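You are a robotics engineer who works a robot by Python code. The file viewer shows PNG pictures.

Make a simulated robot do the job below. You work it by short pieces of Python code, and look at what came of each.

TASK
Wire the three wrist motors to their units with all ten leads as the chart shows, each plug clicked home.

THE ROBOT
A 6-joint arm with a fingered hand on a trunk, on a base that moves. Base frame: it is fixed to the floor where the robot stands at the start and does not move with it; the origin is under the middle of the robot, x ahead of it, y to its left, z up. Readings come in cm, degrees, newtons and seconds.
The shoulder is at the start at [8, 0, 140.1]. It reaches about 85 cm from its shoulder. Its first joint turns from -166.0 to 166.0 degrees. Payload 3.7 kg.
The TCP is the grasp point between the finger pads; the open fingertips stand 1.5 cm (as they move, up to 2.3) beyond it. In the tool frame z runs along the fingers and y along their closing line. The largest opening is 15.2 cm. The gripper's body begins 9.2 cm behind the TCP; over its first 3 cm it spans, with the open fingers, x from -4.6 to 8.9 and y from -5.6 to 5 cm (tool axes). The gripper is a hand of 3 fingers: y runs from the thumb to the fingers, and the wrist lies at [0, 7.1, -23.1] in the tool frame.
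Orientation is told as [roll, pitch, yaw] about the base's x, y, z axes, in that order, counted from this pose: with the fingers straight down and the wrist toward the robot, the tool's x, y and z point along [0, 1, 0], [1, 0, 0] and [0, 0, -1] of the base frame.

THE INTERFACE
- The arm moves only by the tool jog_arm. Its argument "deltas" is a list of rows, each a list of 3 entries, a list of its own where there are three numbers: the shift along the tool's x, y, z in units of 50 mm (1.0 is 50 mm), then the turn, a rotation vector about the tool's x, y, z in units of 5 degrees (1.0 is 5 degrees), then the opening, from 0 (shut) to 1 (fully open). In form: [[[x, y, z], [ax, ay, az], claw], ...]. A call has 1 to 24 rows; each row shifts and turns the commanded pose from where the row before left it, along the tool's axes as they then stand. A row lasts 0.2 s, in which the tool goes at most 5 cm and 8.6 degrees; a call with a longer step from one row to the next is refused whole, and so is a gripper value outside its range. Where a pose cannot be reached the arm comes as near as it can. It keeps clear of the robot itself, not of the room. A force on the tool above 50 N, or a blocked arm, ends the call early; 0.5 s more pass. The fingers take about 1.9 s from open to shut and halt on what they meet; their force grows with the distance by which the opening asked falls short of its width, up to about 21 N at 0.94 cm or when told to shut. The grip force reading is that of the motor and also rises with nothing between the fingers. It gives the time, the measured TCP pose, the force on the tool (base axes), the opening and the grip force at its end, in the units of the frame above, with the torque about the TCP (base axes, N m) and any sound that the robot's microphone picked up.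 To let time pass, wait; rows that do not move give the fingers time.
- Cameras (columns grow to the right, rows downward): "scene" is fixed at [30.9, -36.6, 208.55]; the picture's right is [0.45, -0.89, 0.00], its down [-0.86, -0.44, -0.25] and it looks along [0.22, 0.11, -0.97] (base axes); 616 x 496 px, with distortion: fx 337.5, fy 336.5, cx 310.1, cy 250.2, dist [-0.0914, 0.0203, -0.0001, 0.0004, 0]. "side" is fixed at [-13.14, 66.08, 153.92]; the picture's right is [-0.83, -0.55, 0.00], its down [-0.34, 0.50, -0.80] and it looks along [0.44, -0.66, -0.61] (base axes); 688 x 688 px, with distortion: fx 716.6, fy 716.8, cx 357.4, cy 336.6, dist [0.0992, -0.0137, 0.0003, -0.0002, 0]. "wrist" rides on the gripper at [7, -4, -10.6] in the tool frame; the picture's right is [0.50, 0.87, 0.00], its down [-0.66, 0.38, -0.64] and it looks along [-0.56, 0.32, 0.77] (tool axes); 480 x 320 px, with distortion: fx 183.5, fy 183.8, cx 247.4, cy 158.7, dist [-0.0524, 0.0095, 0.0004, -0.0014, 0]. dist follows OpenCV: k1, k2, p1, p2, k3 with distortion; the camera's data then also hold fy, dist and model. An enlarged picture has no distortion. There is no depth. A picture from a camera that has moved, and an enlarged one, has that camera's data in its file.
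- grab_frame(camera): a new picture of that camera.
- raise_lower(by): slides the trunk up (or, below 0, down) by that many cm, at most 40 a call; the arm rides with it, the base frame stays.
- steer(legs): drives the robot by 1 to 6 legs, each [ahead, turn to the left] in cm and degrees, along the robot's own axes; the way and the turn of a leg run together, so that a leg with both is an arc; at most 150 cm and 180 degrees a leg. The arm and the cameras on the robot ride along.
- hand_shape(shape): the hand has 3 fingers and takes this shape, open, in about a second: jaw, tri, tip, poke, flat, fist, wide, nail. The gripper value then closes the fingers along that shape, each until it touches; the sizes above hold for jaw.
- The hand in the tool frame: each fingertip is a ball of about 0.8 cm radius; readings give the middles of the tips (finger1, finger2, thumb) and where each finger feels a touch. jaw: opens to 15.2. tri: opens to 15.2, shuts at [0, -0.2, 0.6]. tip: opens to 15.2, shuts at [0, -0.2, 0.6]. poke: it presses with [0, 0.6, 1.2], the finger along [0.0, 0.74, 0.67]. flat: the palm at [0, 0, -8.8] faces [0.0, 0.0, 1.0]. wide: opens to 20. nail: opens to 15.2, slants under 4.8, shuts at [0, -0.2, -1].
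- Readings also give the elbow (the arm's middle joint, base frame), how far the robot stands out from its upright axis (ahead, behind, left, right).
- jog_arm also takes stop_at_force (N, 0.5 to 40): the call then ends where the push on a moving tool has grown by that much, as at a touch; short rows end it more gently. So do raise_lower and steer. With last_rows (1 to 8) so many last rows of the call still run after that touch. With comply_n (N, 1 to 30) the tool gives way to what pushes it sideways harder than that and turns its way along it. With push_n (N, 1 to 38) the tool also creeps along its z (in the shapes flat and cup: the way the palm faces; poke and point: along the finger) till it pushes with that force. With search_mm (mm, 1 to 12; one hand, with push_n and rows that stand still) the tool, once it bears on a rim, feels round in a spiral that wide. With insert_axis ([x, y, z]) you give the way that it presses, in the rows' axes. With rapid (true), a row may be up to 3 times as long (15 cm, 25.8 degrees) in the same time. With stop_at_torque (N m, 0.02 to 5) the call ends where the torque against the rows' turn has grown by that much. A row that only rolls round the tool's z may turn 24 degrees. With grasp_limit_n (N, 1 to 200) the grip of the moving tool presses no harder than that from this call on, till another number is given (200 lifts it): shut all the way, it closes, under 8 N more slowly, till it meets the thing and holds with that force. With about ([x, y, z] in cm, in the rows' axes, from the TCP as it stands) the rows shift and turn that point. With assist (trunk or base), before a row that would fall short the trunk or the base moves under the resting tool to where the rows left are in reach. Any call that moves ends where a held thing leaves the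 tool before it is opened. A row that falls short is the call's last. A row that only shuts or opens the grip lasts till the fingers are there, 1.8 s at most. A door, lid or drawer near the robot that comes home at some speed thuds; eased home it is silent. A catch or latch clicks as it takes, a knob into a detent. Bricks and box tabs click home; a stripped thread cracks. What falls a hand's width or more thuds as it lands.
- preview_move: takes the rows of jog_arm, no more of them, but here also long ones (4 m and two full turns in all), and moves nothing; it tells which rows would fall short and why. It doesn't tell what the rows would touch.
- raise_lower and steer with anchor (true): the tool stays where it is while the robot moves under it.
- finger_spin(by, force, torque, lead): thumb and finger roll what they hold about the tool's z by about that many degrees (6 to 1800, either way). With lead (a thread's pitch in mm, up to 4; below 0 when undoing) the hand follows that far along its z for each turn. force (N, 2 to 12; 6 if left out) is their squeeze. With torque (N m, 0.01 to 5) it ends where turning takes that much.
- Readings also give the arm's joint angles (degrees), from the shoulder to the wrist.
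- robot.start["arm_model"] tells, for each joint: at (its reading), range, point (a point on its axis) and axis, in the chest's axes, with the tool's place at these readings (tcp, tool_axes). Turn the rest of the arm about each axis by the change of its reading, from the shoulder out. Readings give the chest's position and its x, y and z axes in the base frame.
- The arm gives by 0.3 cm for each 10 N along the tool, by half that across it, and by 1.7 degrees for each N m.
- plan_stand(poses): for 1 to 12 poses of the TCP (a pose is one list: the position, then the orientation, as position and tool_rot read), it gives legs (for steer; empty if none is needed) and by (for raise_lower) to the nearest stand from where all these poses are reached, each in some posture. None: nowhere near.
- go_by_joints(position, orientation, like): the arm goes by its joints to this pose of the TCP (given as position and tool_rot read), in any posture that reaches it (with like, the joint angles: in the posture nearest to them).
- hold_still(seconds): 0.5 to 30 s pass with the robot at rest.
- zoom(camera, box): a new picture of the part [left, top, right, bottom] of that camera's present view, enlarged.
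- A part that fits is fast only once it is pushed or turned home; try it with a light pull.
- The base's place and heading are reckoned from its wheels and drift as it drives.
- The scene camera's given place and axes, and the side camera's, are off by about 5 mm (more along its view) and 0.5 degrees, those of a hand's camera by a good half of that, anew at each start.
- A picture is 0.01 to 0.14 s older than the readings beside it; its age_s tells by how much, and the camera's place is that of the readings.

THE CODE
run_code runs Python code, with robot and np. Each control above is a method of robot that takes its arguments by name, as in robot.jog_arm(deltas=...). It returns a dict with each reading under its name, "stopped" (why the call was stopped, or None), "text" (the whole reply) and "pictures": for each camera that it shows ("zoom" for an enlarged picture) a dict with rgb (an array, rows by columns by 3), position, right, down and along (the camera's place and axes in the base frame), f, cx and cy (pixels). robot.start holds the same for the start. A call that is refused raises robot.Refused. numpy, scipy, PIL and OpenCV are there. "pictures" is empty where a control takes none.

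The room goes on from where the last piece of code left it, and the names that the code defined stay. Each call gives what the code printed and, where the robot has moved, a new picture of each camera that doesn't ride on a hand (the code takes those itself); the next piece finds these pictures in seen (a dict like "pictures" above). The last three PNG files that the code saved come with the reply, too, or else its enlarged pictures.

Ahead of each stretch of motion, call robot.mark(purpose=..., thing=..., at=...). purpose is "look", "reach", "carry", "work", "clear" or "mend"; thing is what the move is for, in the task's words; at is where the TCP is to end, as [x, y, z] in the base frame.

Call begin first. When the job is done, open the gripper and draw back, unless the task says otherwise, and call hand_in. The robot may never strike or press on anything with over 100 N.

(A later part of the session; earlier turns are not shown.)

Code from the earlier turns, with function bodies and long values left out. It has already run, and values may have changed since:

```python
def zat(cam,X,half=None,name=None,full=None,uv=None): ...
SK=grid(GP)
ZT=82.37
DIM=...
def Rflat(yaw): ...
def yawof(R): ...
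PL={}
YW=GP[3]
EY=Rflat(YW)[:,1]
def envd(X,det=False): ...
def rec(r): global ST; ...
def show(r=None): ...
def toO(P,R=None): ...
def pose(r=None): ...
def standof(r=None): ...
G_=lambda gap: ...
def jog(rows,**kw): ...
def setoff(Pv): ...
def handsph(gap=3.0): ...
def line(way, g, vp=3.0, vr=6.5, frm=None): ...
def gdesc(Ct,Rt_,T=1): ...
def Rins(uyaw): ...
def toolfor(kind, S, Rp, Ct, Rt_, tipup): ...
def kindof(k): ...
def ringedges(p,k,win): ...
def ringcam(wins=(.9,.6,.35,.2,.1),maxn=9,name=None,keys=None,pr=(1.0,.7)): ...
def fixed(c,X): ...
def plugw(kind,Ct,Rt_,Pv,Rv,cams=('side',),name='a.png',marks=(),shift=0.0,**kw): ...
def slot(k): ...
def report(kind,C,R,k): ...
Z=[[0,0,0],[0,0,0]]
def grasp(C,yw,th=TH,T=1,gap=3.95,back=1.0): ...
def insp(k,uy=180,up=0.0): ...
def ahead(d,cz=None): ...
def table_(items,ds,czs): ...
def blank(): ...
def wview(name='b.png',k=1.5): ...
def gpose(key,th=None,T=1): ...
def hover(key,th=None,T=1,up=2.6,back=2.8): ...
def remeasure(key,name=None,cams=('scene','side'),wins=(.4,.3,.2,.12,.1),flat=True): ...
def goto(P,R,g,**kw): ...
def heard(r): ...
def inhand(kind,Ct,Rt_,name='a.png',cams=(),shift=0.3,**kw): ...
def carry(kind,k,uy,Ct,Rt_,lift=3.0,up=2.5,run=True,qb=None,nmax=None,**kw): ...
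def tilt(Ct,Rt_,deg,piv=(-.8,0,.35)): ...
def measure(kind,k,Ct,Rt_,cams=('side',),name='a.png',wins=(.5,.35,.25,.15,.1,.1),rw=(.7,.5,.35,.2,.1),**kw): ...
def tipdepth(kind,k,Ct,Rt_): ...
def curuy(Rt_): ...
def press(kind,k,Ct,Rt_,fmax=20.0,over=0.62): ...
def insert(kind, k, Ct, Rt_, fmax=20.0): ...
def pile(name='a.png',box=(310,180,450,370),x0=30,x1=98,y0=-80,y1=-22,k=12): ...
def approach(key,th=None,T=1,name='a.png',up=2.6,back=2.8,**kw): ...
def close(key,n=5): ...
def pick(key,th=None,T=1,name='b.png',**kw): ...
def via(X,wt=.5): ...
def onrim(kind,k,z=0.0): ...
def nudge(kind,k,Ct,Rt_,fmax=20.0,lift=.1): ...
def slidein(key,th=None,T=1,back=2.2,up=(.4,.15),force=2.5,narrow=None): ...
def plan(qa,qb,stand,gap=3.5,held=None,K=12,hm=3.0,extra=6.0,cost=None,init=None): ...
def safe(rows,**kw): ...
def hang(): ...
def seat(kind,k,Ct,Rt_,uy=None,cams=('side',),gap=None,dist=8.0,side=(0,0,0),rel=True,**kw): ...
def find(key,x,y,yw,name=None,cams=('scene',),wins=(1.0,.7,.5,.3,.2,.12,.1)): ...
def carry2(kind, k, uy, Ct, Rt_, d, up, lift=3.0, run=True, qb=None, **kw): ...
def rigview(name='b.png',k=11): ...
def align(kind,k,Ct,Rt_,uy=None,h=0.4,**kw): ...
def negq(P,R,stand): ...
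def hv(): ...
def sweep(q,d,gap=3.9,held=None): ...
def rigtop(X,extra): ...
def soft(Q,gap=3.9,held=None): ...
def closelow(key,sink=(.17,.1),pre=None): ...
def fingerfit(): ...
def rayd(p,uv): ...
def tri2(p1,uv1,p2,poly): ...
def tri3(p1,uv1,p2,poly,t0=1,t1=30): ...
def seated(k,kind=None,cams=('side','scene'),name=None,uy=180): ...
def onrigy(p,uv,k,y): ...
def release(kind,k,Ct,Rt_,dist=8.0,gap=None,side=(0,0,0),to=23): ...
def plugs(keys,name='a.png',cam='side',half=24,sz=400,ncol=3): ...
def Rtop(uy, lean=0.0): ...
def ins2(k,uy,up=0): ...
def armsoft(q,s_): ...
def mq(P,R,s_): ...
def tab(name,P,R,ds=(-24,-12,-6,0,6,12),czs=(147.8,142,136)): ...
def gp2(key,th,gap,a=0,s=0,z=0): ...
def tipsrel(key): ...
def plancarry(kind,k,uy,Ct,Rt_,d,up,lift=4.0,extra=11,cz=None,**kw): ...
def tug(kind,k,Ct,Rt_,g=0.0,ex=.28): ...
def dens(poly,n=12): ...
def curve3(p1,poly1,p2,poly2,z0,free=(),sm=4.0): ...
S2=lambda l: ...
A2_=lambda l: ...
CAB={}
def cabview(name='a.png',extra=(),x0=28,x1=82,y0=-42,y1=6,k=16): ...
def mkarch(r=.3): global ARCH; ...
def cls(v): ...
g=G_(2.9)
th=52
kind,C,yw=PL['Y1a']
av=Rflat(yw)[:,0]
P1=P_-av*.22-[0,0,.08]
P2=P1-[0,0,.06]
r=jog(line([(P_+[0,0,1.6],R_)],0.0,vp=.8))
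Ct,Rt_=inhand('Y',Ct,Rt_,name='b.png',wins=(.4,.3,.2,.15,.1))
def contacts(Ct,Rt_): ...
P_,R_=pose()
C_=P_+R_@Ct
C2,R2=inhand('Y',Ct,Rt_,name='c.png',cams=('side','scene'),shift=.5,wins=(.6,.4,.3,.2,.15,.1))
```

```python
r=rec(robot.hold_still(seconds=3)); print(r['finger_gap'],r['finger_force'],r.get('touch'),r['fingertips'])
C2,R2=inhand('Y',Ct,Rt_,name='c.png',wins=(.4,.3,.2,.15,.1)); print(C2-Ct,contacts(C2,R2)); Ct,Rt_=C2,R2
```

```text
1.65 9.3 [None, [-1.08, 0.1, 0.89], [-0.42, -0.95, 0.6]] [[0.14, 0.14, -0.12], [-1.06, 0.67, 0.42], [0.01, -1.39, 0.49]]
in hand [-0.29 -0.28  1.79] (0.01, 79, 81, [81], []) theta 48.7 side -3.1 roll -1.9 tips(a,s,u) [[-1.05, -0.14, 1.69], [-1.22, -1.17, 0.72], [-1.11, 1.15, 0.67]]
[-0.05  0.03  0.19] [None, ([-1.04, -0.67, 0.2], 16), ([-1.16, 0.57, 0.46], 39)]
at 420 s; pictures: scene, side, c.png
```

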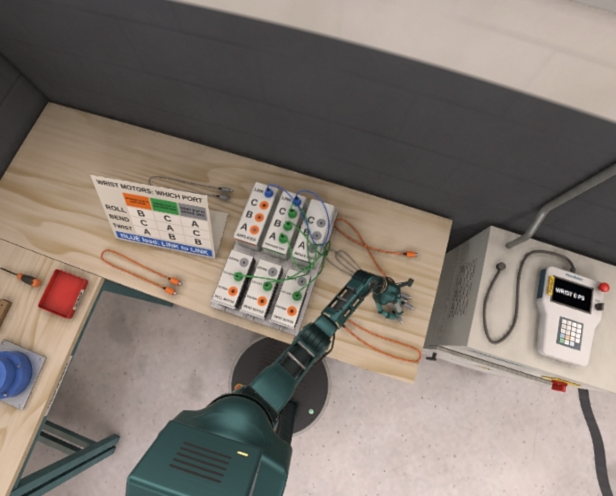

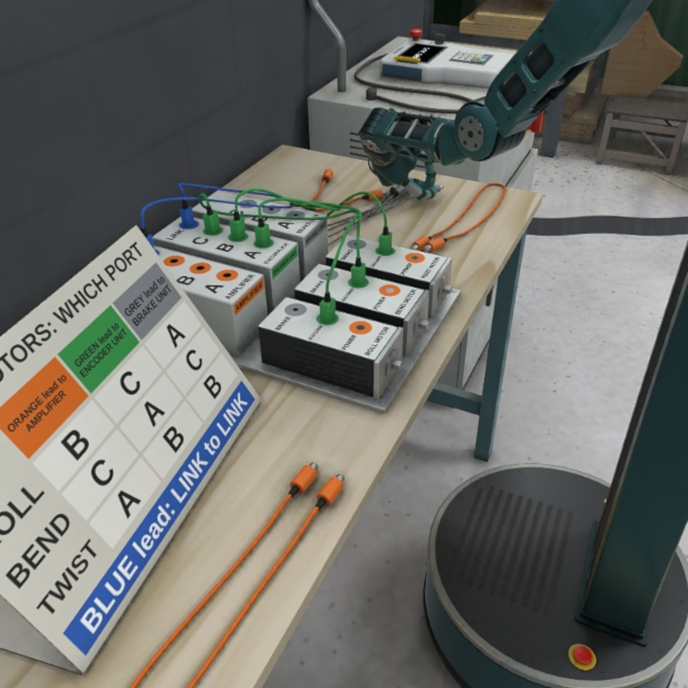

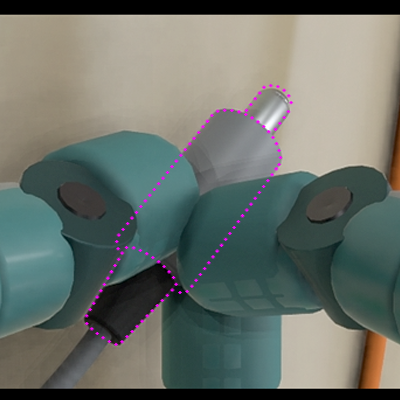

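```python
robot.mark(purpose='mend',thing='grip on the grey plug',at=toO(pose()[0]-[0,0,1.8]).tolist())
P_,R_=pose(); Cw=P_+R_@Ct; h=Cw[2]-(ZT+.78); print(h)
r=jog(line([(P_-[0,0,h+.15],R_)],0.0,vp=.35),stop_at_force=2.5); P_,R_=pose(); Cw=P_+R_@Ct; PL['Y1a']=('Y',np.r_[Cw[:2],ZT+.78],yawof(R_@Rt_)); print(Cw,r['force'])
r=jog(line([(P_+[0,0,.1],R_)],G_(2.0),vp=.05)+[Z+[G_(2.0)]]); print(r['finger_gap'],tipsrel('Y1a'))
remeasure('Y1a','a.png',cams=('wrist',),wins=(.5,.4,.3,.2,.15,.1)); print(tipsrel('Y1a'))
r=jog(line([gp2('Y1a',th,2.0,0,0,-.05),gp2('Y1a',th,2.0,0,0,-.6)],G_(2.0),vp=[.2,.1]),stop_at_force=2.5); print(tipsrel('Y1a'),r['force'],r.get('touch'))
remeasure('Y1a','b.png',cams=('wrist',),wins=(.4,.3,.2,.15,.1)); print(tipsrel('Y1a'))
```

```text
1.3027628195577137
[ 52.86 -62.18  83.09] [-0.2, 0.0, -0.2]
1.94 [[-0.82, -0.06, 2.67], [-1.28, -1.23, 1.41], [-1.19, 1.38, 1.18]]
Y1a moved [0.11 0.03 0.  ] yaw -113.7 -> -115.0 (0.018, 73, 79, [79], [])
[[-0.74, -0.16, 2.67], [-1.18, -1.35, 1.41], [-1.15, 1.27, 1.18]]
STOPPED: stopped in row 5: the force on the tool changed by as much as was asked; the commanded pose now lies on the row's line, as far along as the tool got
[[-0.62, 0.09, 2.77], [-1.12, -1.13, 1.32], [-1.07, 1.5, 1.27]] [0.0, 0.2, 2.6] [None, [-1.18, 0.11, 0.61], [-0.54, -1.08, 0.63]]
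Y1a moved [-0.03 -0.2   0.  ] yaw -115.0 -> -114.7 (0.014, 59, 80, [80], [])
[[-0.82, 0.04, 2.77], [-1.33, -1.18, 1.32], [-1.26, 1.45, 1.27]]
at 424 s; pictures: scene, side, a.png, b.png
```

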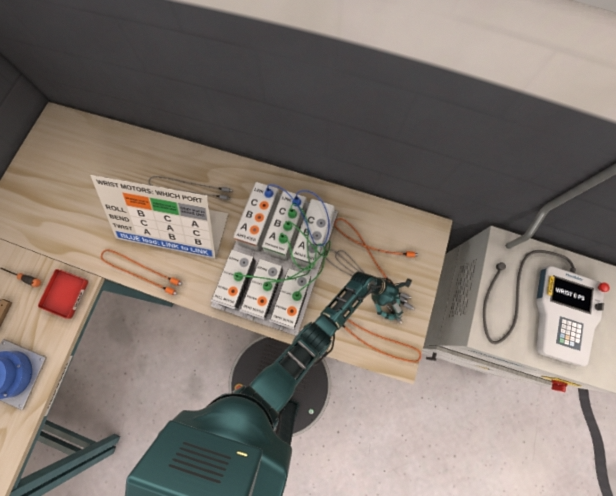

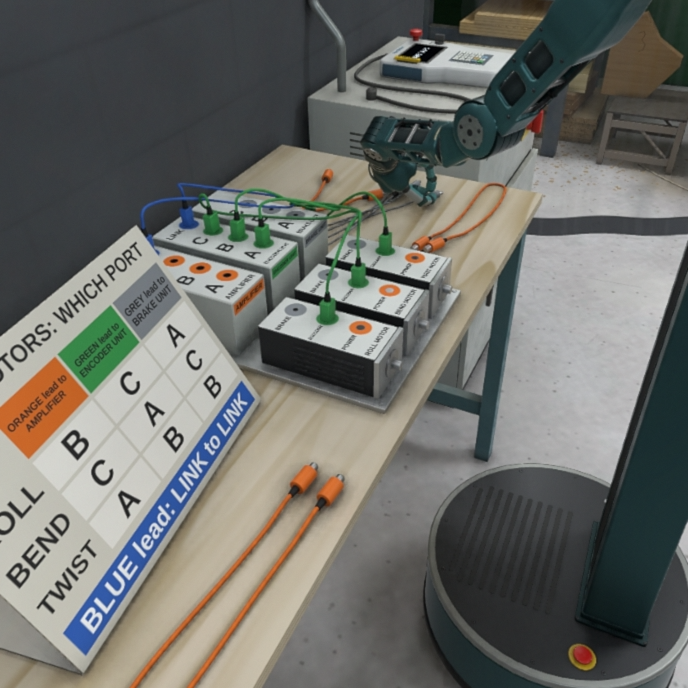

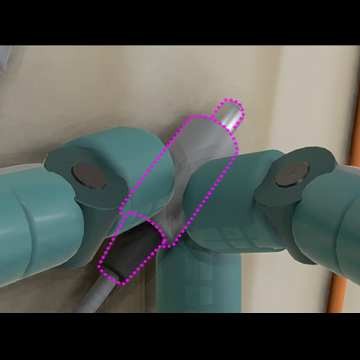

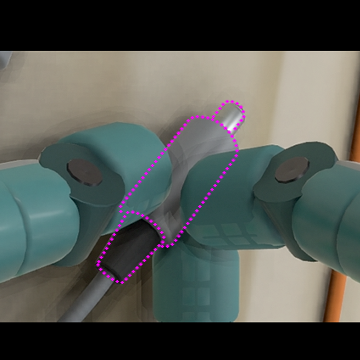

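```python
P_,R_=pose()
r=jog(line([(P_+[0,0,.05],R_)],G_(2.7))+[Z+[G_(2.7)]]*2); print(r['finger_gap'],r['fingertips'],tipsrel('Y1a'))
remeasure('Y1a',None,cams=('wrist',),wins=(.5,.4,.3,.2,.15,.1)); print(tipsrel('Y1a'))
def tipmid(key):
    t=np.array(tipsrel(key)); return t[1:].mean(0)
def totips(key,a=None,s=0.0,z=None):
    # pose that puts the middle of the two side tips at a, s, z (plug axes, z over the table)
    m=tipmid(key); d=np.array([0 if a is None else a-m[0],s-m[1],0 if z is None else z-m[2]]); P_,R_=pose(); return P_+Rflat(PL[key][2])@d,R_
r=jog(line([totips('Y1a',-1.05,0,1.0),totips('Y1a',-1.05,0,.5)],G_(2.7),vp=[.2,.1]),stop_at_force=2.5); print(tipsrel('Y1a'),r['force'],r.get('touch'),r['finger_gap'])
remeasure('Y1a','b.png',cams=('wrist',),wins=(.4,.3,.2,.15,.1)); print(tipsrel('Y1a'))
```

```text
2.81 [[1.89, 1.01, 0.53], [-1.86, 1.1, 0.6], [-0.01, -2.14, 0.57]] [[0.59, 0.13, 3.59], [-1.34, -1.82, 1.03], [-1.34, 1.91, 1.01]]
Y1a moved [ 0.3  -0.03  0.  ] yaw -114.7 -> -115.1 (0.03, 97, 123, [123], [])
[[0.69, -0.15, 3.59], [-1.23, -2.12, 1.03], [-1.26, 1.61, 1.01]]
STOPPED: stopped in row 6: the force on the tool changed by as much as was asked; the commanded pose now lies on the row's line, as far along as the tool got
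[[0.93, -0.11, 3.51], [-1.12, -1.99, 0.93], [-1.15, 1.74, 0.92]] [0.0, 0.4, 2.0] [None, None, [-0.51, -2.19, 1.54]] 2.53
Y1a moved [-0.1   0.16  0.  ] yaw -115.1 -> -115.3 (0.025, 113, 127, [127], [])
[[1.03, 0.05, 3.51], [-1.01, -1.84, 0.93], [-1.06, 1.89, 0.92]]
at 427 s; pictures: scene, side, b.png
```

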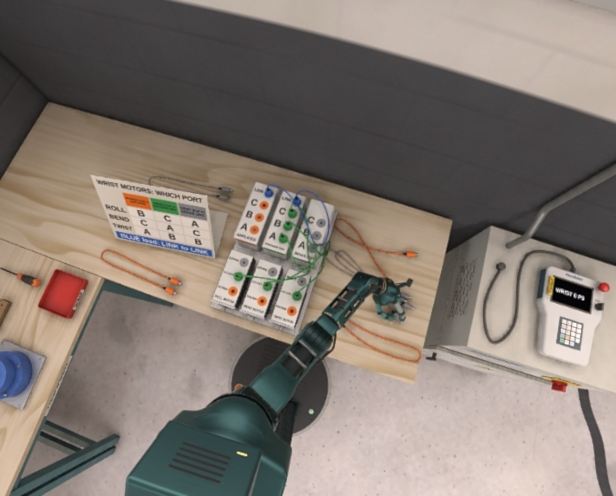

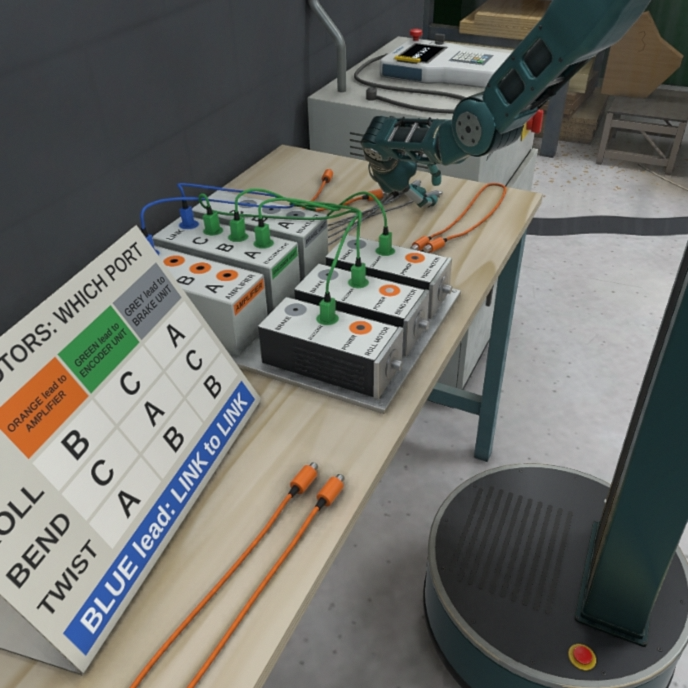

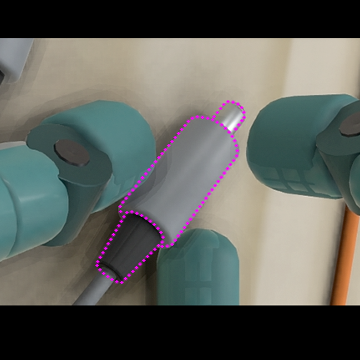

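```python
ev=lambda R:R@np.array([np.cos(np.radians(30)),.5,0])
def closesink(key,g0,gc,gf,extra=.06):
    # narrow from g0 to the contact gap gc, keeping the side tips' middle in place; then squeeze to gf
    P_,R_=pose(); e=ev(R_); gs=np.linspace(g0,gc,max(2,int((g0-gc)/.33))+1)[1:]
    way=[(P_-e*(g0-g)/4-[0,0,extra*(i+1)/len(gs)],R_) for i,g in enumerate(gs)]
    rows=[]; fr=(P_,R_)
    for wv,g in zip(way,gs): rows+=line([wv],G_(g),frm=fr); fr=wv
    r=jog(rows+[Z+[G_(gf)]]*4); print('gap',r['finger_gap'],r['finger_force'],'F',r.get('mean force'),r['fingertips'],tipsrel(key))
    kind,C,yw=PL[key]; P_,R_=pose(); return R_.T@(C-P_),R_.T@Rflat(yw)
Ct,Rt_=closesink('Y1a',2.7,1.65,1.2); Ct,Rt_=inhand('Y',Ct,Rt_,name='a.png',wins=(.4,.3,.2,.15,.1)); print(contacts(Ct,Rt_))
```

```text
gap 2.06 20.0 F [-0.26, -0.3, 4.57] [[0.14, 0.07, -0.21], [-1.18, 0.64, 0.36], [0.01, -1.41, 0.38]] [[-0.88, 0.01, 2.21], [-0.95, -1.15, 1.19], [-0.93, 1.22, 1.17]]
in hand [-0.37 -0.19  1.47] (0.015, 62, 73, [73], []) theta 50.3 side -0.8 roll 0.4 tips(a,s,u) [[-0.92, 0.05, 1.51], [-1.04, -1.11, 0.5], [-0.99, 1.26, 0.47]]
[([-0.51, 0.04, 0.69], 86), ([-1.06, -0.68, 0.29], 24), ([-1.05, 0.72, 0.23], 18)]
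at 429 s; pictures: scene, side, a.png
```

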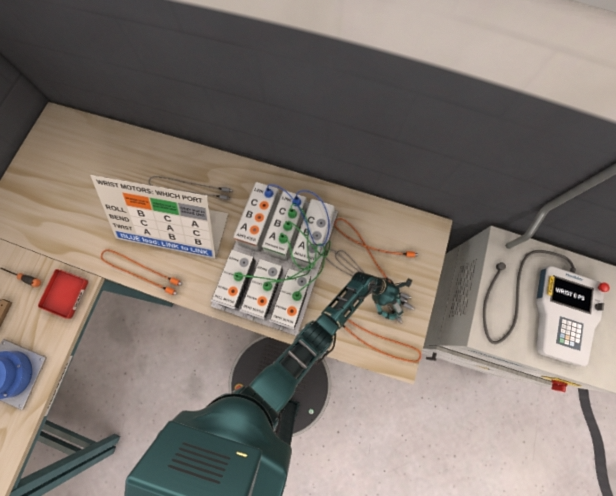

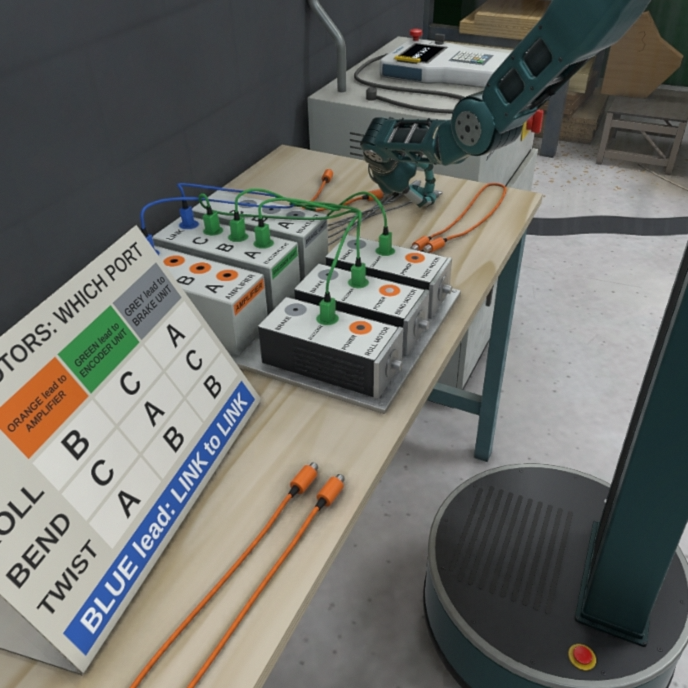

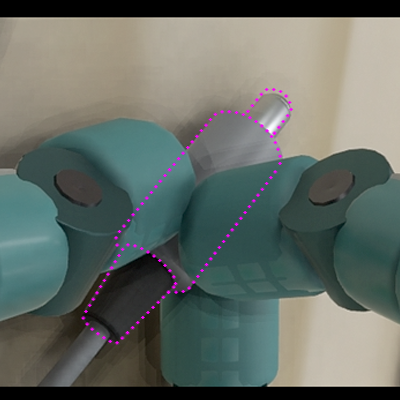

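```python
GRIP=G_(1.2)
def jog(rows,**kw):
    rows=[[a,b,GRIP if c==0.0 else c] for a,b,c in rows]
    for i in range(0,len(rows),24):
        r=rec(robot.jog_arm(deltas=rows[i:i+24],**kw))
        if r['stopped']: print('STOPPED:',r['stopped'][:70]); break
    return r
robot.mark(purpose='carry',thing='grey lead',at=toO(SK['twist_brake']+[0,0,3]).tolist())
P_,R_=pose(); r=jog(line([(P_+[0,0,1.6],R_)],0.0,vp=.8)); print('gap',r['finger_gap'],r['finger_force'],r['fingertips'],heard(r))
Ct,Rt_=inhand('Y',Ct,Rt_,name='a.png',wins=(.4,.3,.2,.15,.1)); print(contacts(Ct,Rt_))
r=rec(robot.hold_still(seconds=3)); print(r['finger_gap'],r['finger_force'],r['fingertips'])
Ct,Rt_=inhand('Y',Ct,Rt_,name='b.png',wins=(.4,.3,.2,.15,.1)); print(contacts(Ct,Rt_))
```

```text
gap 1.79 7.2 [[0.35, 0.27, -0.03], [-1.18, 0.64, 0.36], [0.1, -1.22, 0.36]] []
in hand [-0.57 -0.13  1.97] (0.007, 64, 76, [76], []) theta 43.1 side -7.6 roll -6.8 tips(a,s,u) [[-0.62, -0.07, 2.15], [-1.33, -0.93, 0.97], [-0.9, 1.25, 1.36]]
[None, ([-1.09, -0.42, 0.58], 54), ([-1.05, 0.62, 1.05], 60)]
1.43 2.6 [[0.88, 0.44, 0.39], [-1.2, 0.7, 0.57], [-0.01, -1.33, 0.54]]
in hand [-0.8  -0.15  2.4 ] (0.007, 71, 82, [82], []) theta 44.4 side -8.0 roll 0.7 tips(a,s,u) [[-0.11, 0.38, 2.65], [-1.34, -0.74, 1.37], [-1.03, 1.59, 1.37]]
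[None, ([-1.32, -0.18, 1.11], 81), ([-1.15, 1.03, 1.07], 46)]
at 433 s; pictures: scene, side, a.png, b.png
```

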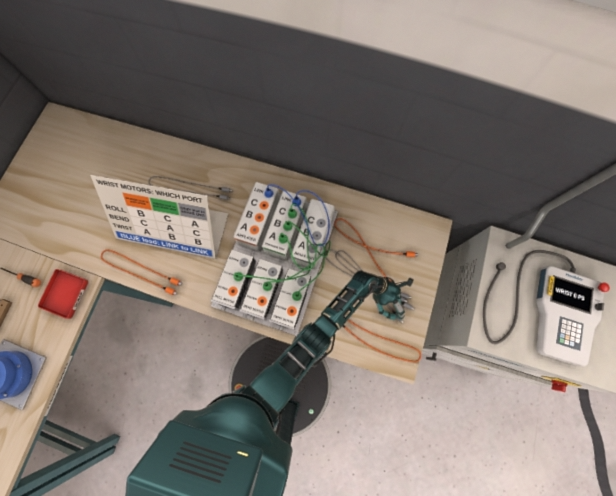

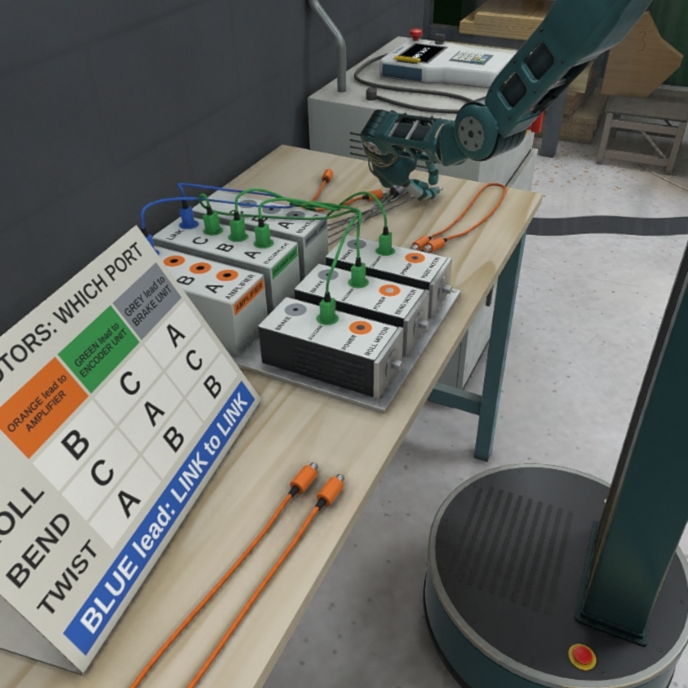

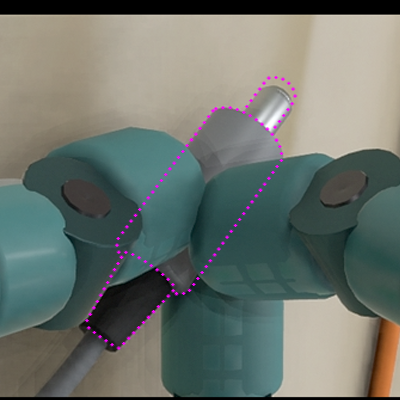

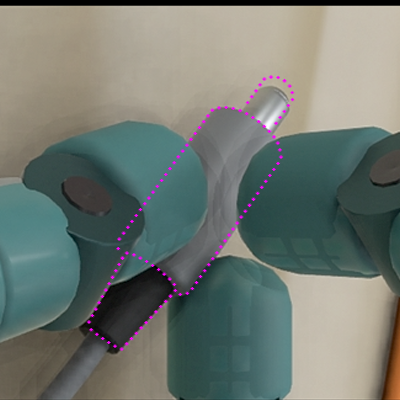

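```python
robot.mark(purpose='mend',thing='grip on the grey plug',at=toO(pose()[0]-[0,0,1.4]).tolist())
P_,R_=pose(); m=tipmid('Y1a'); print(m)
r=jog(line([(P_-[0,0,m[2]-1.5],R_)],0.0,vp=.35),stop_at_force=2.5); P_,R_=pose()
r=jog([Z+[G_(2.7)]]*3); print(r['finger_gap'],tipsrel('Y1a'))
remeasure('Y1a',None,cams=('wrist',),wins=(.6,.5,.4,.3,.2,.15,.1)); print(tipsrel('Y1a'))
P,R=totips('Y1a',-1.05,0,1.05); 
r=jog(line([(P,R),(P-[0,0,.6],R)],G_(2.7),vp=[.2,.1]),stop_at_force=3.0); print(tipsrel('Y1a'),r['force'],r.get('touch'),r['finger_gap'])
remeasure('Y1a','b.png',cams=('wrist',),wins=(.4,.3,.2,.15,.1)); print(tipsrel('Y1a'))
```

```text
[-0.79  0.03  2.33]
2.79 [[1.01, 0.03, 3.68], [-1.03, -1.8, 1.21], [-1.07, 2.1, 1.15]]
Y1a moved [ 0.4 -0.4  0. ] yaw -115.3 -> -114.1 (0.018, 110, 118, [118], [])
[[0.8, -0.52, 3.68], [-1.27, -2.31, 1.21], [-1.24, 1.59, 1.15]]
STOPPED: stopped in row 9: the force on the tool changed by as much as was aske
[[0.9, -0.14, 3.61], [-1.14, -1.98, 0.92], [-0.99, 1.73, 0.92]] [-1.1, 0.1, 1.9] [None, None, [-0.49, -2.35, 1.62]] 2.59
Y1a moved [-0.13  0.05  0.  ] yaw -114.1 -> -113.9 (0.024, 119, 128, [128], [])
[[0.9, -0.01, 3.61], [-1.15, -1.84, 0.92], [-0.99, 1.87, 0.92]]
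at 438 s; pictures: scene, side, b.png
```

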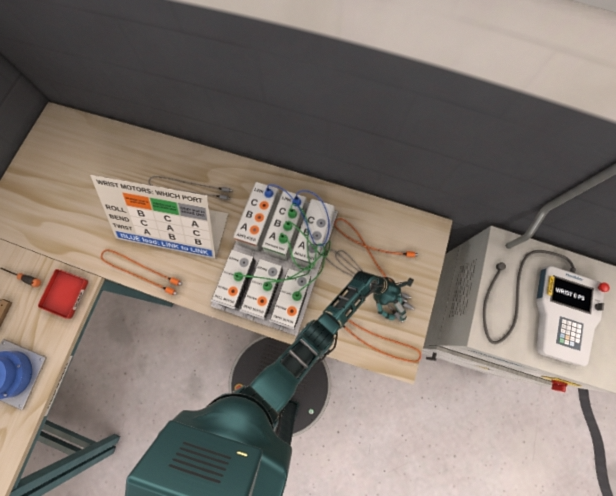

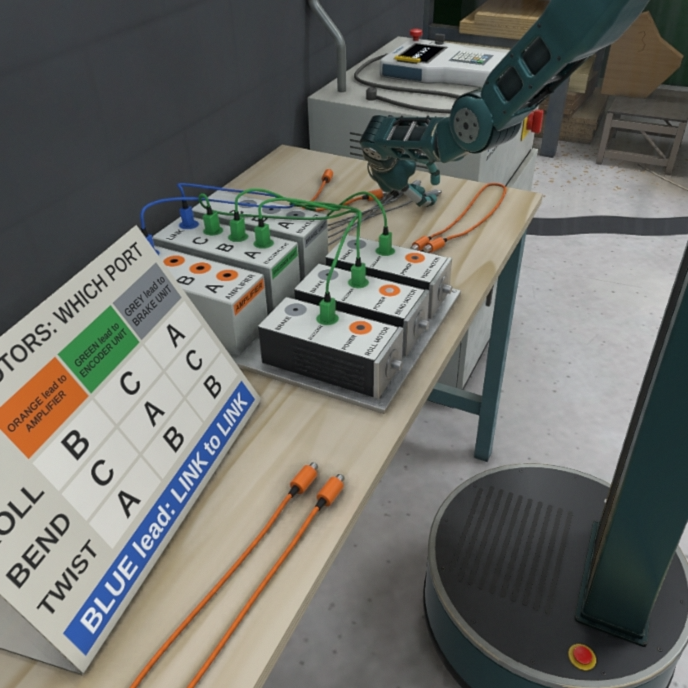

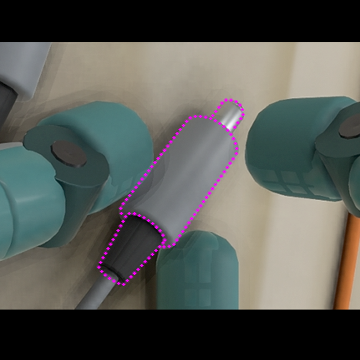

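```python
P_,R_=pose(); e=ev(R_)
r=jog(line([(P_-e*.09,R_)],G_(2.35))+line([(P_-e*.18,R_)],G_(2.0),frm=(P_-e*.09,R_))+[Z+[G_(2.0)]]); print(r['finger_gap'],r['finger_force'],tipsrel('Y1a'),r['force'],r.get('touch'))
P_,R_=pose()
r=jog(line([(P_-e*.1-[0,0,.04],R_)],G_(1.4))+[Z+[G_(1.4)]]*4,grasp_limit_n=9); print(r['finger_gap'],r['finger_force'],tipsrel('Y1a'),r.get('mean force'),r['fingertips'])
kind,C,yw=PL['Y1a']; P_,R_=pose(); Ct,Rt_=R_.T@(C-P_),R_.T@Rflat(yw); print(contacts(Ct,Rt_)); remeasure('Y1a','b.png',cams=('wrist',),wins=(.3,.2,.15,.1)); print(tipsrel('Y1a'))
```

```text
1.84 2.2 [[0.14, 0.11, 2.69], [-1.07, -1.24, 0.95], [-0.93, 1.48, 0.9]] [0.3, 0.4, 0.8] [None, [-1.09, 0.24, 0.57], [-0.29, -1.03, 0.54]]
1.76 8.9 [[-0.88, 0.06, 2.23], [-1.19, -1.29, 1.04], [-1.1, 1.41, 0.94]] [-0.51, -0.24, 2.21] [[0.35, 0.27, -0.07], [-1.29, 0.88, 0.45], [0.01, -1.48, 0.52]]
[None, ([-1.19, -0.57, 0.17], 17), ([-1.17, 0.84, 0.16], 11)]
Y1a moved [0.24 0.04 0.  ] yaw -113.9 -> -115.0 (0.02, 70, 86, [86], [])
[[-0.75, -0.16, 2.23], [-1.03, -1.51, 1.04], [-1.0, 1.18, 0.94]]
at 441 s; pictures: scene, side, b.png
```

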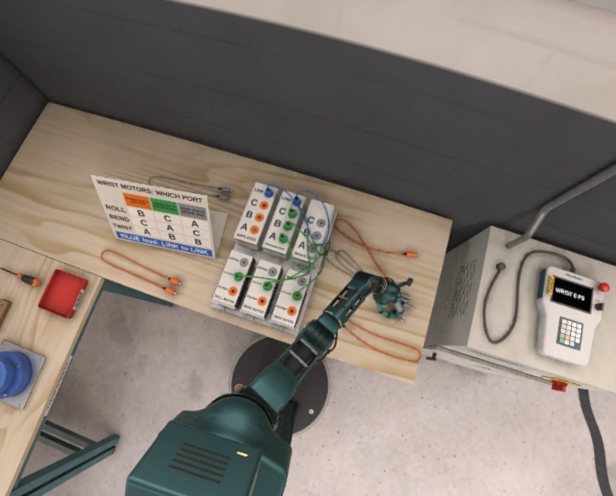

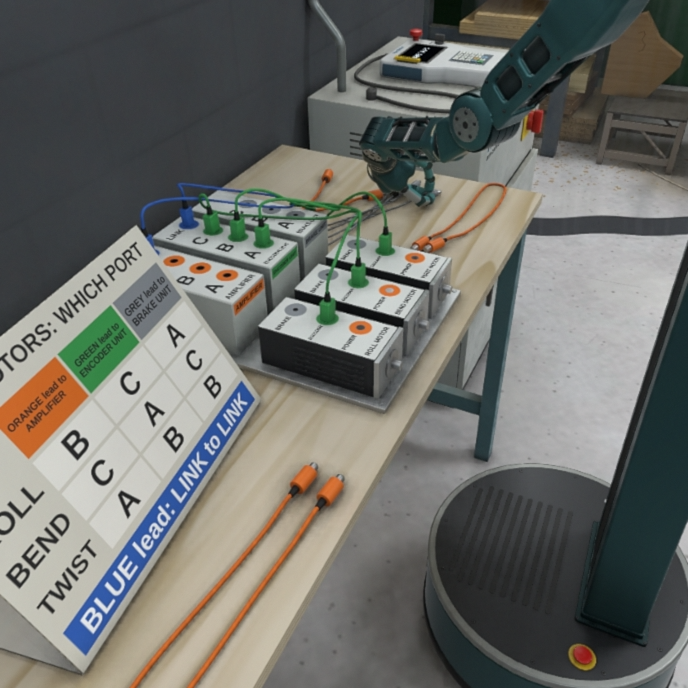

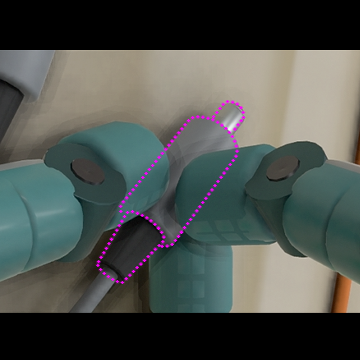

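```python
GRIP=G_(1.4)
def pinchc(kind,wt=1.0):
    # keeps the fitted axis midway between the side tips, and at the depth that their spacing implies (tool frame)
    t=np.array(ST['fingertips'])[1:]; m=t.mean(0); h=np.linalg.norm(t[0]-t[1])/2; Re=DIM[kind]['W']/2+.6; u=np.sqrt(max(Re*Re-h*h,.02))
    def ex(C,R):
        d=m-C; d=d-R[:,0]*(d@R[:,0]); f=(t[1]-t[0])/(2*h); n=np.cross(R[:,0],f); n*=np.sign(n@np.array([.87,.5,0]))
        return wt*np.array([(d@f)/.05,(d@n-u)/.15,(R[:,0]@f)/.06])
    return ex
def inh(kind,Ct,Rt_,name='a.png',wins=(.4,.3,.2,.15,.1)):
    Ct,Rt_=inhand(kind,Ct,Rt_,name=name,wins=wins,extra=pinchc(kind,3)); 
    a=Rt_[:,0]; t=np.array(ST['fingertips']); f=t[2]-t[1]; f-=a*(f@a); f/=np.linalg.norm(f); e=np.array([.866,.5,0]); u=e-a*(e@a); u/=np.linalg.norm(u)
    Rt_=np.array([a,np.cross(u,a),u]).T; print(ST['finger_gap'],ST['finger_force'],contacts(Ct,Rt_)); return Ct,Rt_
robot.mark(purpose='carry',thing='grey lead',at=toO(SK['twist_brake']+[0,0,3]).tolist())
P_,R_=pose(); r=jog(line([(P_+[0,0,1.6],R_)],0.0,vp=.8)); print(r['fingertips'],heard(r))
Ct,Rt_=inh('Y',Ct,Rt_,'a.png')
r=rec(robot.hold_still(seconds=3)); print(r['fingertips']); Ct,Rt_=inh('Y',Ct,Rt_,'b.png')
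```

```text
[[0.6, 0.3, 0.05], [-1.29, 0.88, 0.45], [0.05, -1.64, 0.61]] []
in hand [-0.25 -0.19  1.55] (0.022, 80, 93, [93], []) theta 51.5 side -0.6 roll -4.1 tips(a,s,u) [[-0.56, -0.12, 1.69], [-1.1, -1.46, 0.29], [-1.01, 1.39, 0.32]]
1.71 7.3 [None, ([-1.06, -0.74, 0.2], 15), ([-0.98, 0.64, 0.24], 21)]
[[0.7, 0.39, 0.27], [-1.29, 0.88, 0.45], [0.05, -1.64, 0.61]]
in hand [-0.27 -0.21  1.56] (0.02, 77, 95, [95], []) theta 51.6 side -0.3 roll 9.6 tips(a,s,u) [[-0.3, 0.25, 1.68], [-1.09, -1.35, 0.66], [-1.01, 1.43, 0.01]]
1.71 6.3 [None, ([-1.04, -0.73, 0.14], 11), ([-1.05, 0.76, 0.16], 12)]
at 445 s; pictures: scene, side, a.png, b.png
```

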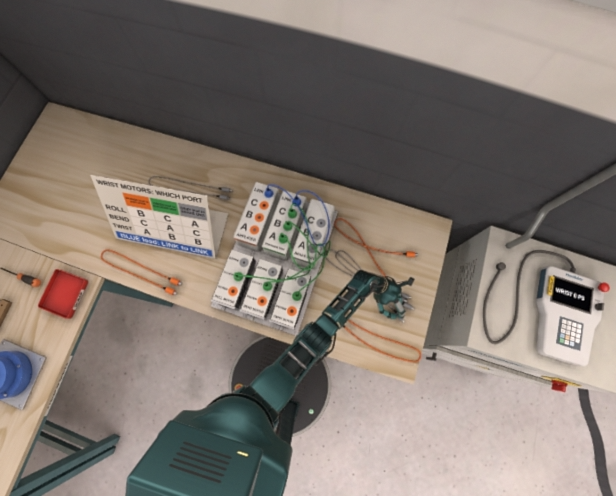

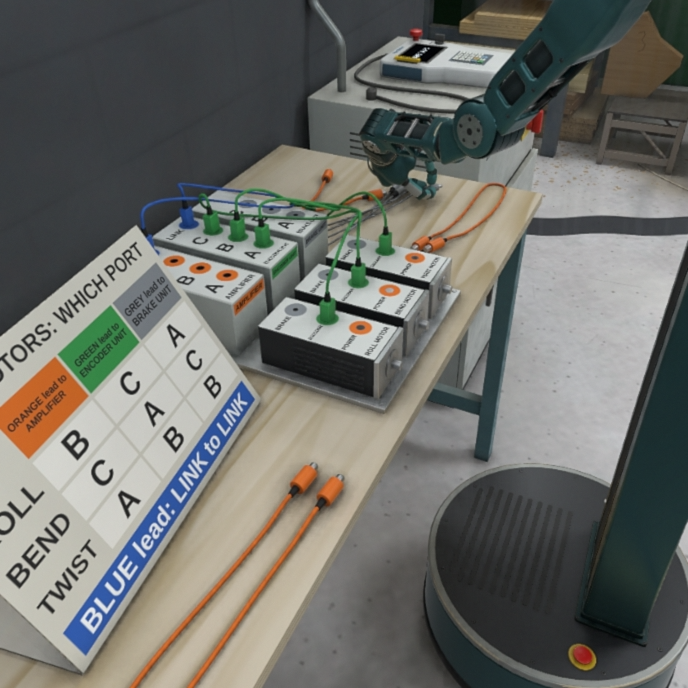

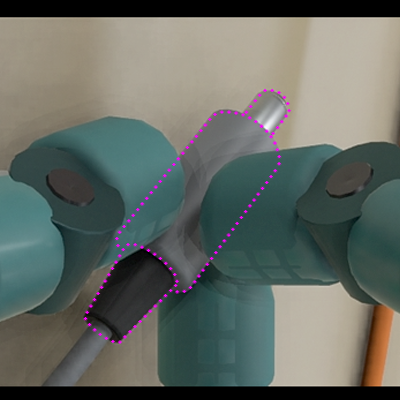

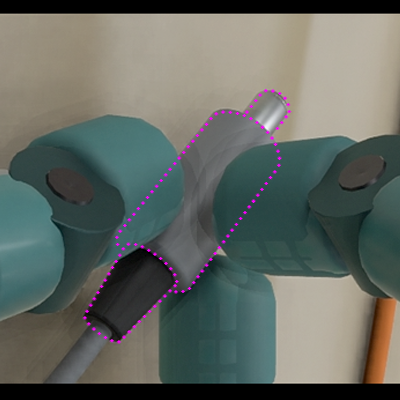

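```python
def handnow():
    # hand spheres with the fingers as they stand in a light pinch
    H=handsph(1.5).copy(); H[:6]=handsph(0.0)[:6]; return H
def evalins(k,uy,Ct,Rt_,s_=None,kind=None,name=None,quiet=False):
    kind=kind or kindof(k); s_=s_ or standof(); P,R=toolfor(kind,SK[k],Rins(YW+uy),Ct,Rt_,-1.0); H=handnow(); X=P+H[:,:3]@R.T; q=negq(P,R,s_)
    ds_=envd(X,True); hard={n:(round(float((v-H[:,3]).min()),1),int((v-H[:,3]).argmin())) for n,v in ds_.items() if (v-H[:,3]).min()<1.2 and n!=k}
    sf={}
    for n,Cb_ in CAB.items():
        D_=np.linalg.norm(X[:,None]-dens(Cb_,4)[None],axis=2)-H[:,3][:,None]-.28; 
        if D_.min()<.5: sf[n]=(round(float(D_.min()),1),int(D_.min(1).argmin()))
    if not quiet: print(k,uy,mq(P,R,s_),'hard',hard,'soft',sf,'cam',X[20].round(1))
    if name: cabview(name,extra=[(x,h) for x,h in zip(X,H[:,3])])
for uy in (200,225,250,270,290,310): evalins('bend_brake',uy,Ct,Rt_)
for uy in (250,270,290): evalins('twist_brake',uy,Ct,Rt_)
evalins('bend_brake',270,Ct,Rt_,name='a.png')
```

```text
bend_brake 200  13/ 14/ 9 hard {'motors': (0.6, 0), 'bend_enc': (-0.1, 1)} soft {'G1': (-0.5, 16), 'G2': (-0.5, 16)} cam [ 39.6 -26.7  99.2]
bend_brake 225   1/ 13/ 8 hard {'motors': (0.6, 0)} soft {'G1': (-0.6, 18), 'G3': (-1.4, 20), 'G2': (-0.4, 18)} cam [ 45.3 -28.3  99.2]
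bend_brake 250   2/ 10/ 4 hard {'motors': (0.6, 0), 'bend_enc': (0.4, 7)} soft {'G1': (-1.3, 18), 'G2': (-0.4, 10)} cam [ 51.1 -27.4  99.2]
bend_brake 270  19/ 10/ 4 hard {'motors': (0.6, 0), 'bend_enc': (0.5, 7)} soft {'G1': (-1.0, 18), 'G2': (-1.0, 10)} cam [ 55.2 -24.9  99.2]
bend_brake 290  26/ 10/ 4 hard {'motors': (0.6, 0)} soft {'G1': (-1.1, 18), 'G2': (-0.2, 10)} cam [ 58.2 -21.2  99.2]
bend_brake 310  13/ 10/ 3 hard {'motors': (0.6, 0), 'units': (0.7, 3)} soft {'G1': (-1.2, 18), 'G3': (0.3, 20), 'G2': (0.0, 9)} cam [ 59.7 -16.7  99.2]
twist_brake 250  18/ 14/11 hard {'motors': (0.6, 0), 'twist_enc': (0.4, 7)} soft {'G1': (0.1, 13), 'G3': (-0.8, 9), 'G2': (-1.2, 13)} cam [ 52.7 -38.3  99.2]
twist_brake 270  27/ 13/11 hard {'motors': (0.6, 0), 'twist_enc': (0.5, 7)} soft {'G1': (-0.8, 14), 'G3': (-0.3, 9), 'G2': (-0.3, 13)} cam [ 56.8 -35.8  99.2]
twist_brake 290  14/ 13/10 hard {'motors': (0.6, 0)} soft {'G1': (-0.8, 14), 'G3': (0.2, 9)} cam [ 59.8 -32.1  99.2]
bend_brake 270  19/ 10/ 4 hard {'motors': (0.6, 0), 'bend_enc': (0.5, 7)} soft {'G1': (-1.0, 18), 'G2': (-1.0, 10)} cam [ 55.2 -24.9  99.2]
at 445 s; pictures: a.png
```

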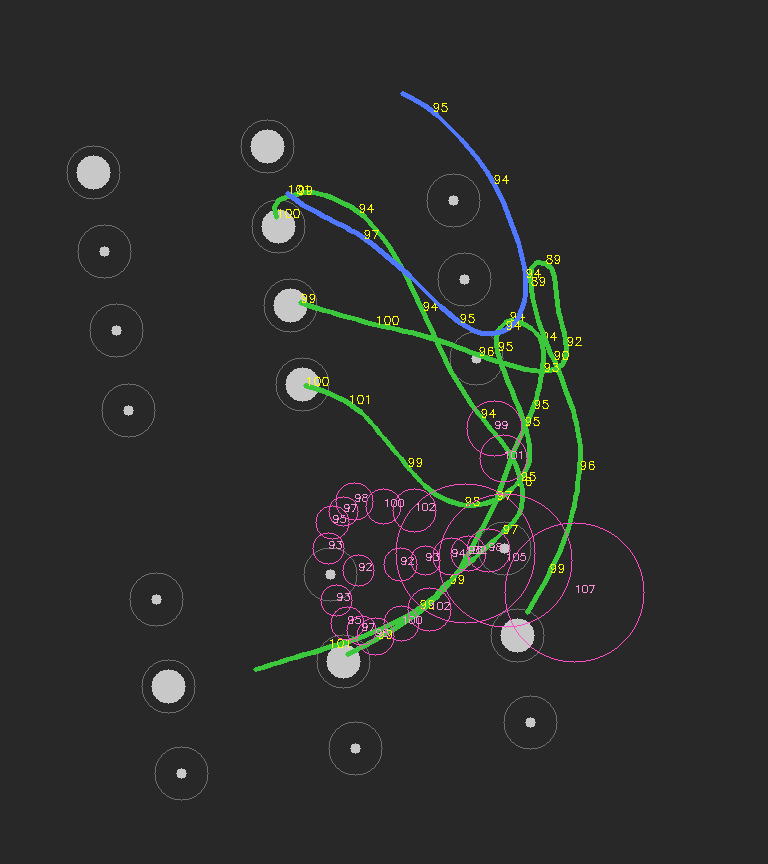

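```python
_measure0=measure
def normroll(Rt_):
    a=Rt_[:,0]; e=np.array([.866,.5,0]); u=e-a*(e@a); u/=np.linalg.norm(u); return np.array([a,np.cross(u,a),u]).T
def measure(kind,k,Ct,Rt_,cams=('side',),name='a.png',wins=(.5,.35,.25,.15,.1,.1),rw=(.7,.5,.35,.2,.1),extra=None,pw=1.0,**kw):
    Pv,Rv,pc=ringcam(wins=rw); setoff(Pv); ex=extra
    if DIM[kind]['rd']:
        pc_=pinchc(kind,pw); ex=lambda C,R:np.r_[pc_(Rv.T@(C-Pv),Rv.T@R),extra(C,R) if extra else []]
    Cw,Rw,q=plugw(kind,Ct,Rt_,Pv,Rv,cams=cams,name=name,marks=[slot(k)],wins=wins,extra=ex,**kw); print(q)
    if DIM[kind]['rd']: Rw=Rv@normroll(Rv.T@Rw)
    report(kind,Cw,Rw,k); P_,R_=pose(); print(gdesc(Rv.T@(Cw-Pv),Rv.T@Rw),ST['finger_force']); return R_.T@(Cw-P_),R_.T@Rw
PAD=3.0
pre,rows,Ps,Rs,Q=plancarry('Y','twist_brake',280,Ct,Rt_,0,11.0,lift=1.0,extra=8,cost=via([47,-47,97],.6))
```

```text
rows 16 len 41 arm clr 13.4 hand clr 2.3 margin 6.9 zmax 105 q [ 26.  29.   0.  53. -37. -55. 158.] [  29.   20.    0.  107.   71. -104.  161.]
[[   0   54  -62   87   63  -59   96   26   29   53  -37  -55  158    9   14    9   14]
 [   2   53  -58   89   62  -58   99   26   26   68  -25  -68  152   10   14   10   14]
 [   4   51  -54   91   60  -56  102   28   23   85  -10  -84  147   11   15   11   15]
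 [   6   50  -50   94   58  -54  104   31   21   98    5  -96  147   13   14   13   14]
 [   8   49  -46   97   57  -51  107   34   20  107   21 -104  149   14   12   14   12]
 [  10   49  -41  100   57  -48  109   35   21  111   37 -108  154   14    9   14    9]
 [  12   50  -36  103   58  -43  111   35   21  112   51 -108  158   14    6   14    6]
 [  14   49  -31  105   58  -38  112   32   22  110   64 -107  161   13    3   13    3]
 [  16   48  -27  105   58  -34  111   29   20  107   71 -104  161   13    3   13    3]]
at 445 s; pictures: none, as the robot has not moved
```

```python
PAD=2.0
r=safe(pre+rows); show(); print(r.get('touch'),heard(r)); Ct,Rt_=inh('Y',Ct,Rt_,name=None)
zat('side',np.array([52,-30,95.]),half=120,name='a.png'); zat('scene',np.array([56,-38,92.]),half=95,name='b.png'); wview('c.png',2)
```

```text
t 448.6 P [47.1, -26.92, 104.78] rot [-34.6, 17.7, -136.8] F [-0.2, 0.2, 0.1] M [-0.02, -0.02, 0.02] gap 1.71 6.1 stop None
[None, [-1.05, 0.23, 0.62], [-0.28, -1.16, 0.61]] []
in hand [-0.22 -0.22  1.54] (0.021, 86, 94, [94], []) theta 49.3 side 0.9 roll -4.2 tips(a,s,u) [[-0.24, -0.2, 1.65], [-1.15, -1.34, 0.23], [-1.04, 1.33, 0.34]]
1.71 6.1 [None, ([-1.01, -0.83, 0.21], 15), ([-1.06, 0.76, 0.22], 16)]
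at 449 s; pictures: scene, side, a.png, b.png, c.png
```

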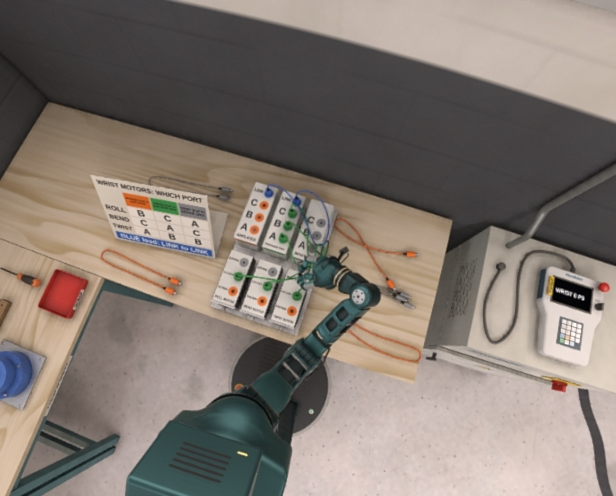

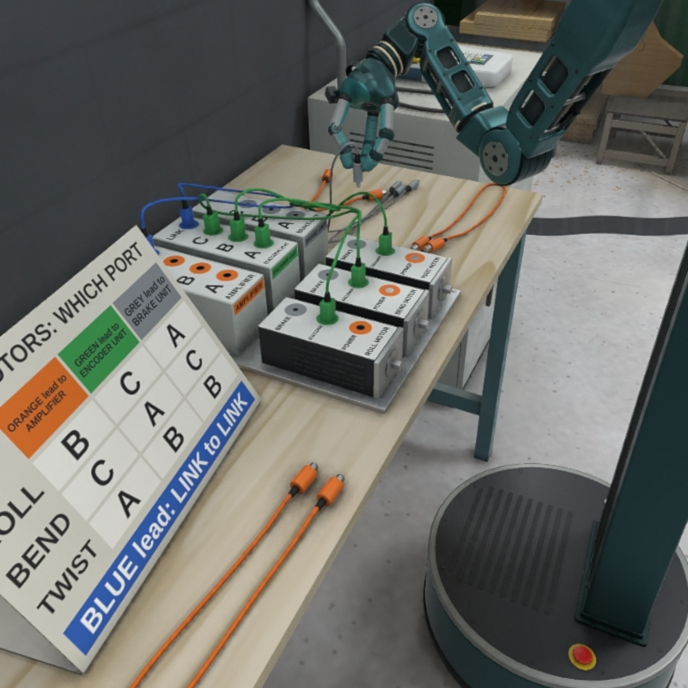

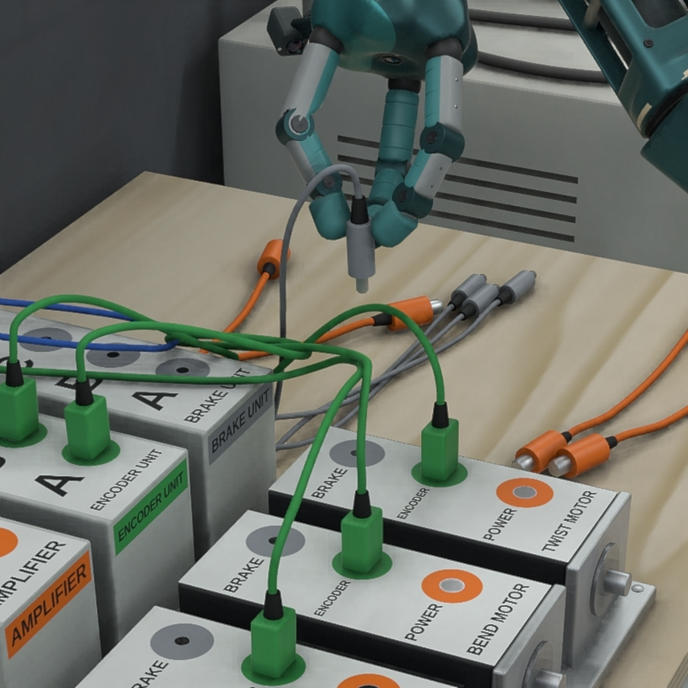

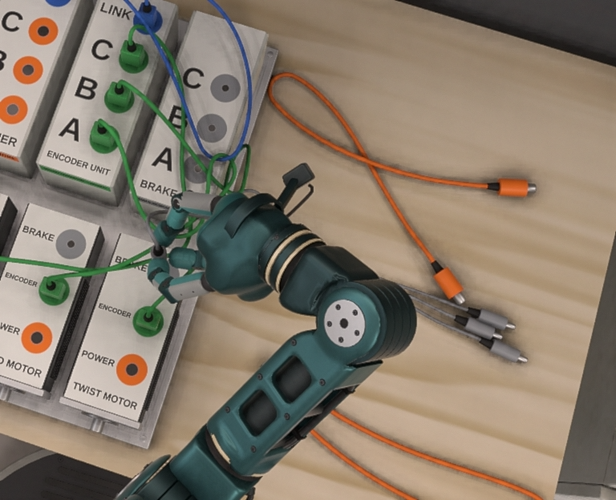

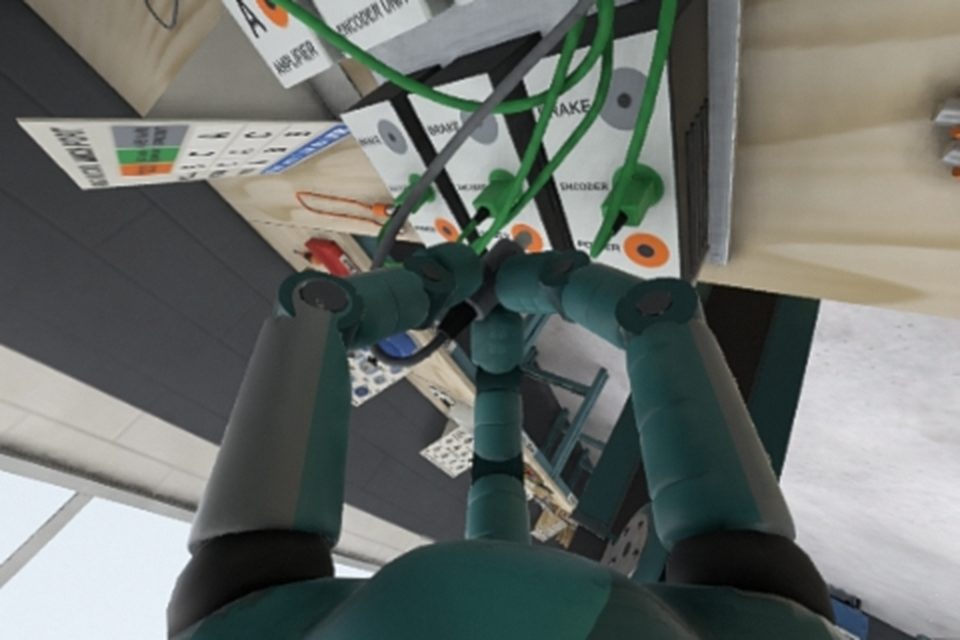

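```python
k='twist_brake'; uy=280
P1,R1=toolfor('Y',SK[k]-EY*.8,Rins(YW+uy),Ct,Rt_,5.5); P2,R2=toolfor('Y',SK[k],Rins(YW+uy),Ct,Rt_,2.2)
r=safe(line([(P1,R1),(P2,R2)],0.0,vp=[1.2,.8],vr=3),stop_at_force=3); show(); print(r.get('touch'),heard(r))
Ct,Rt_=measure('Y',k,Ct,Rt_,name='a.png')
zat('side',SK[k]+[0,0,4],half=55,name='b.png'); wview('c.png',2)
```

```text
t 452.5 P [47.37, -26.96, 96.06] rot [-36.2, 20.2, -138.8] F [0.7, -0.8, 1.2] M [0.03, 0.03, 0.04] gap 1.71 6.6 stop None
[None, [-1.09, 0.16, 0.58], [-0.3, -0.96, 0.64]] []
rings {'twist_brake': 60, 'twist_pow': 34, 'bend_brake': 44, 'ampA': 43, 'roll_brake': 72, 'roll_enc': 27} res 0.004 seen-read [-0.19 -0.05  0.04] rot [ 0.15  0.19 -0.51]
(0.016, 120, 144, [87, 57], [[0.0, 0.0]])
tip-socket (rig) [0.02 0.1  2.22] lean 1.1 1.1 u yaw 98.4
theta 50.0 side -0.2 roll 0.1 tips(a,s,u) [[-0.4, -0.1, 1.73], [-1.16, -1.35, 0.5], [-1.15, 1.29, 0.25]] 6.6
at 453 s; pictures: scene, side, a.png, b.png, c.png
```

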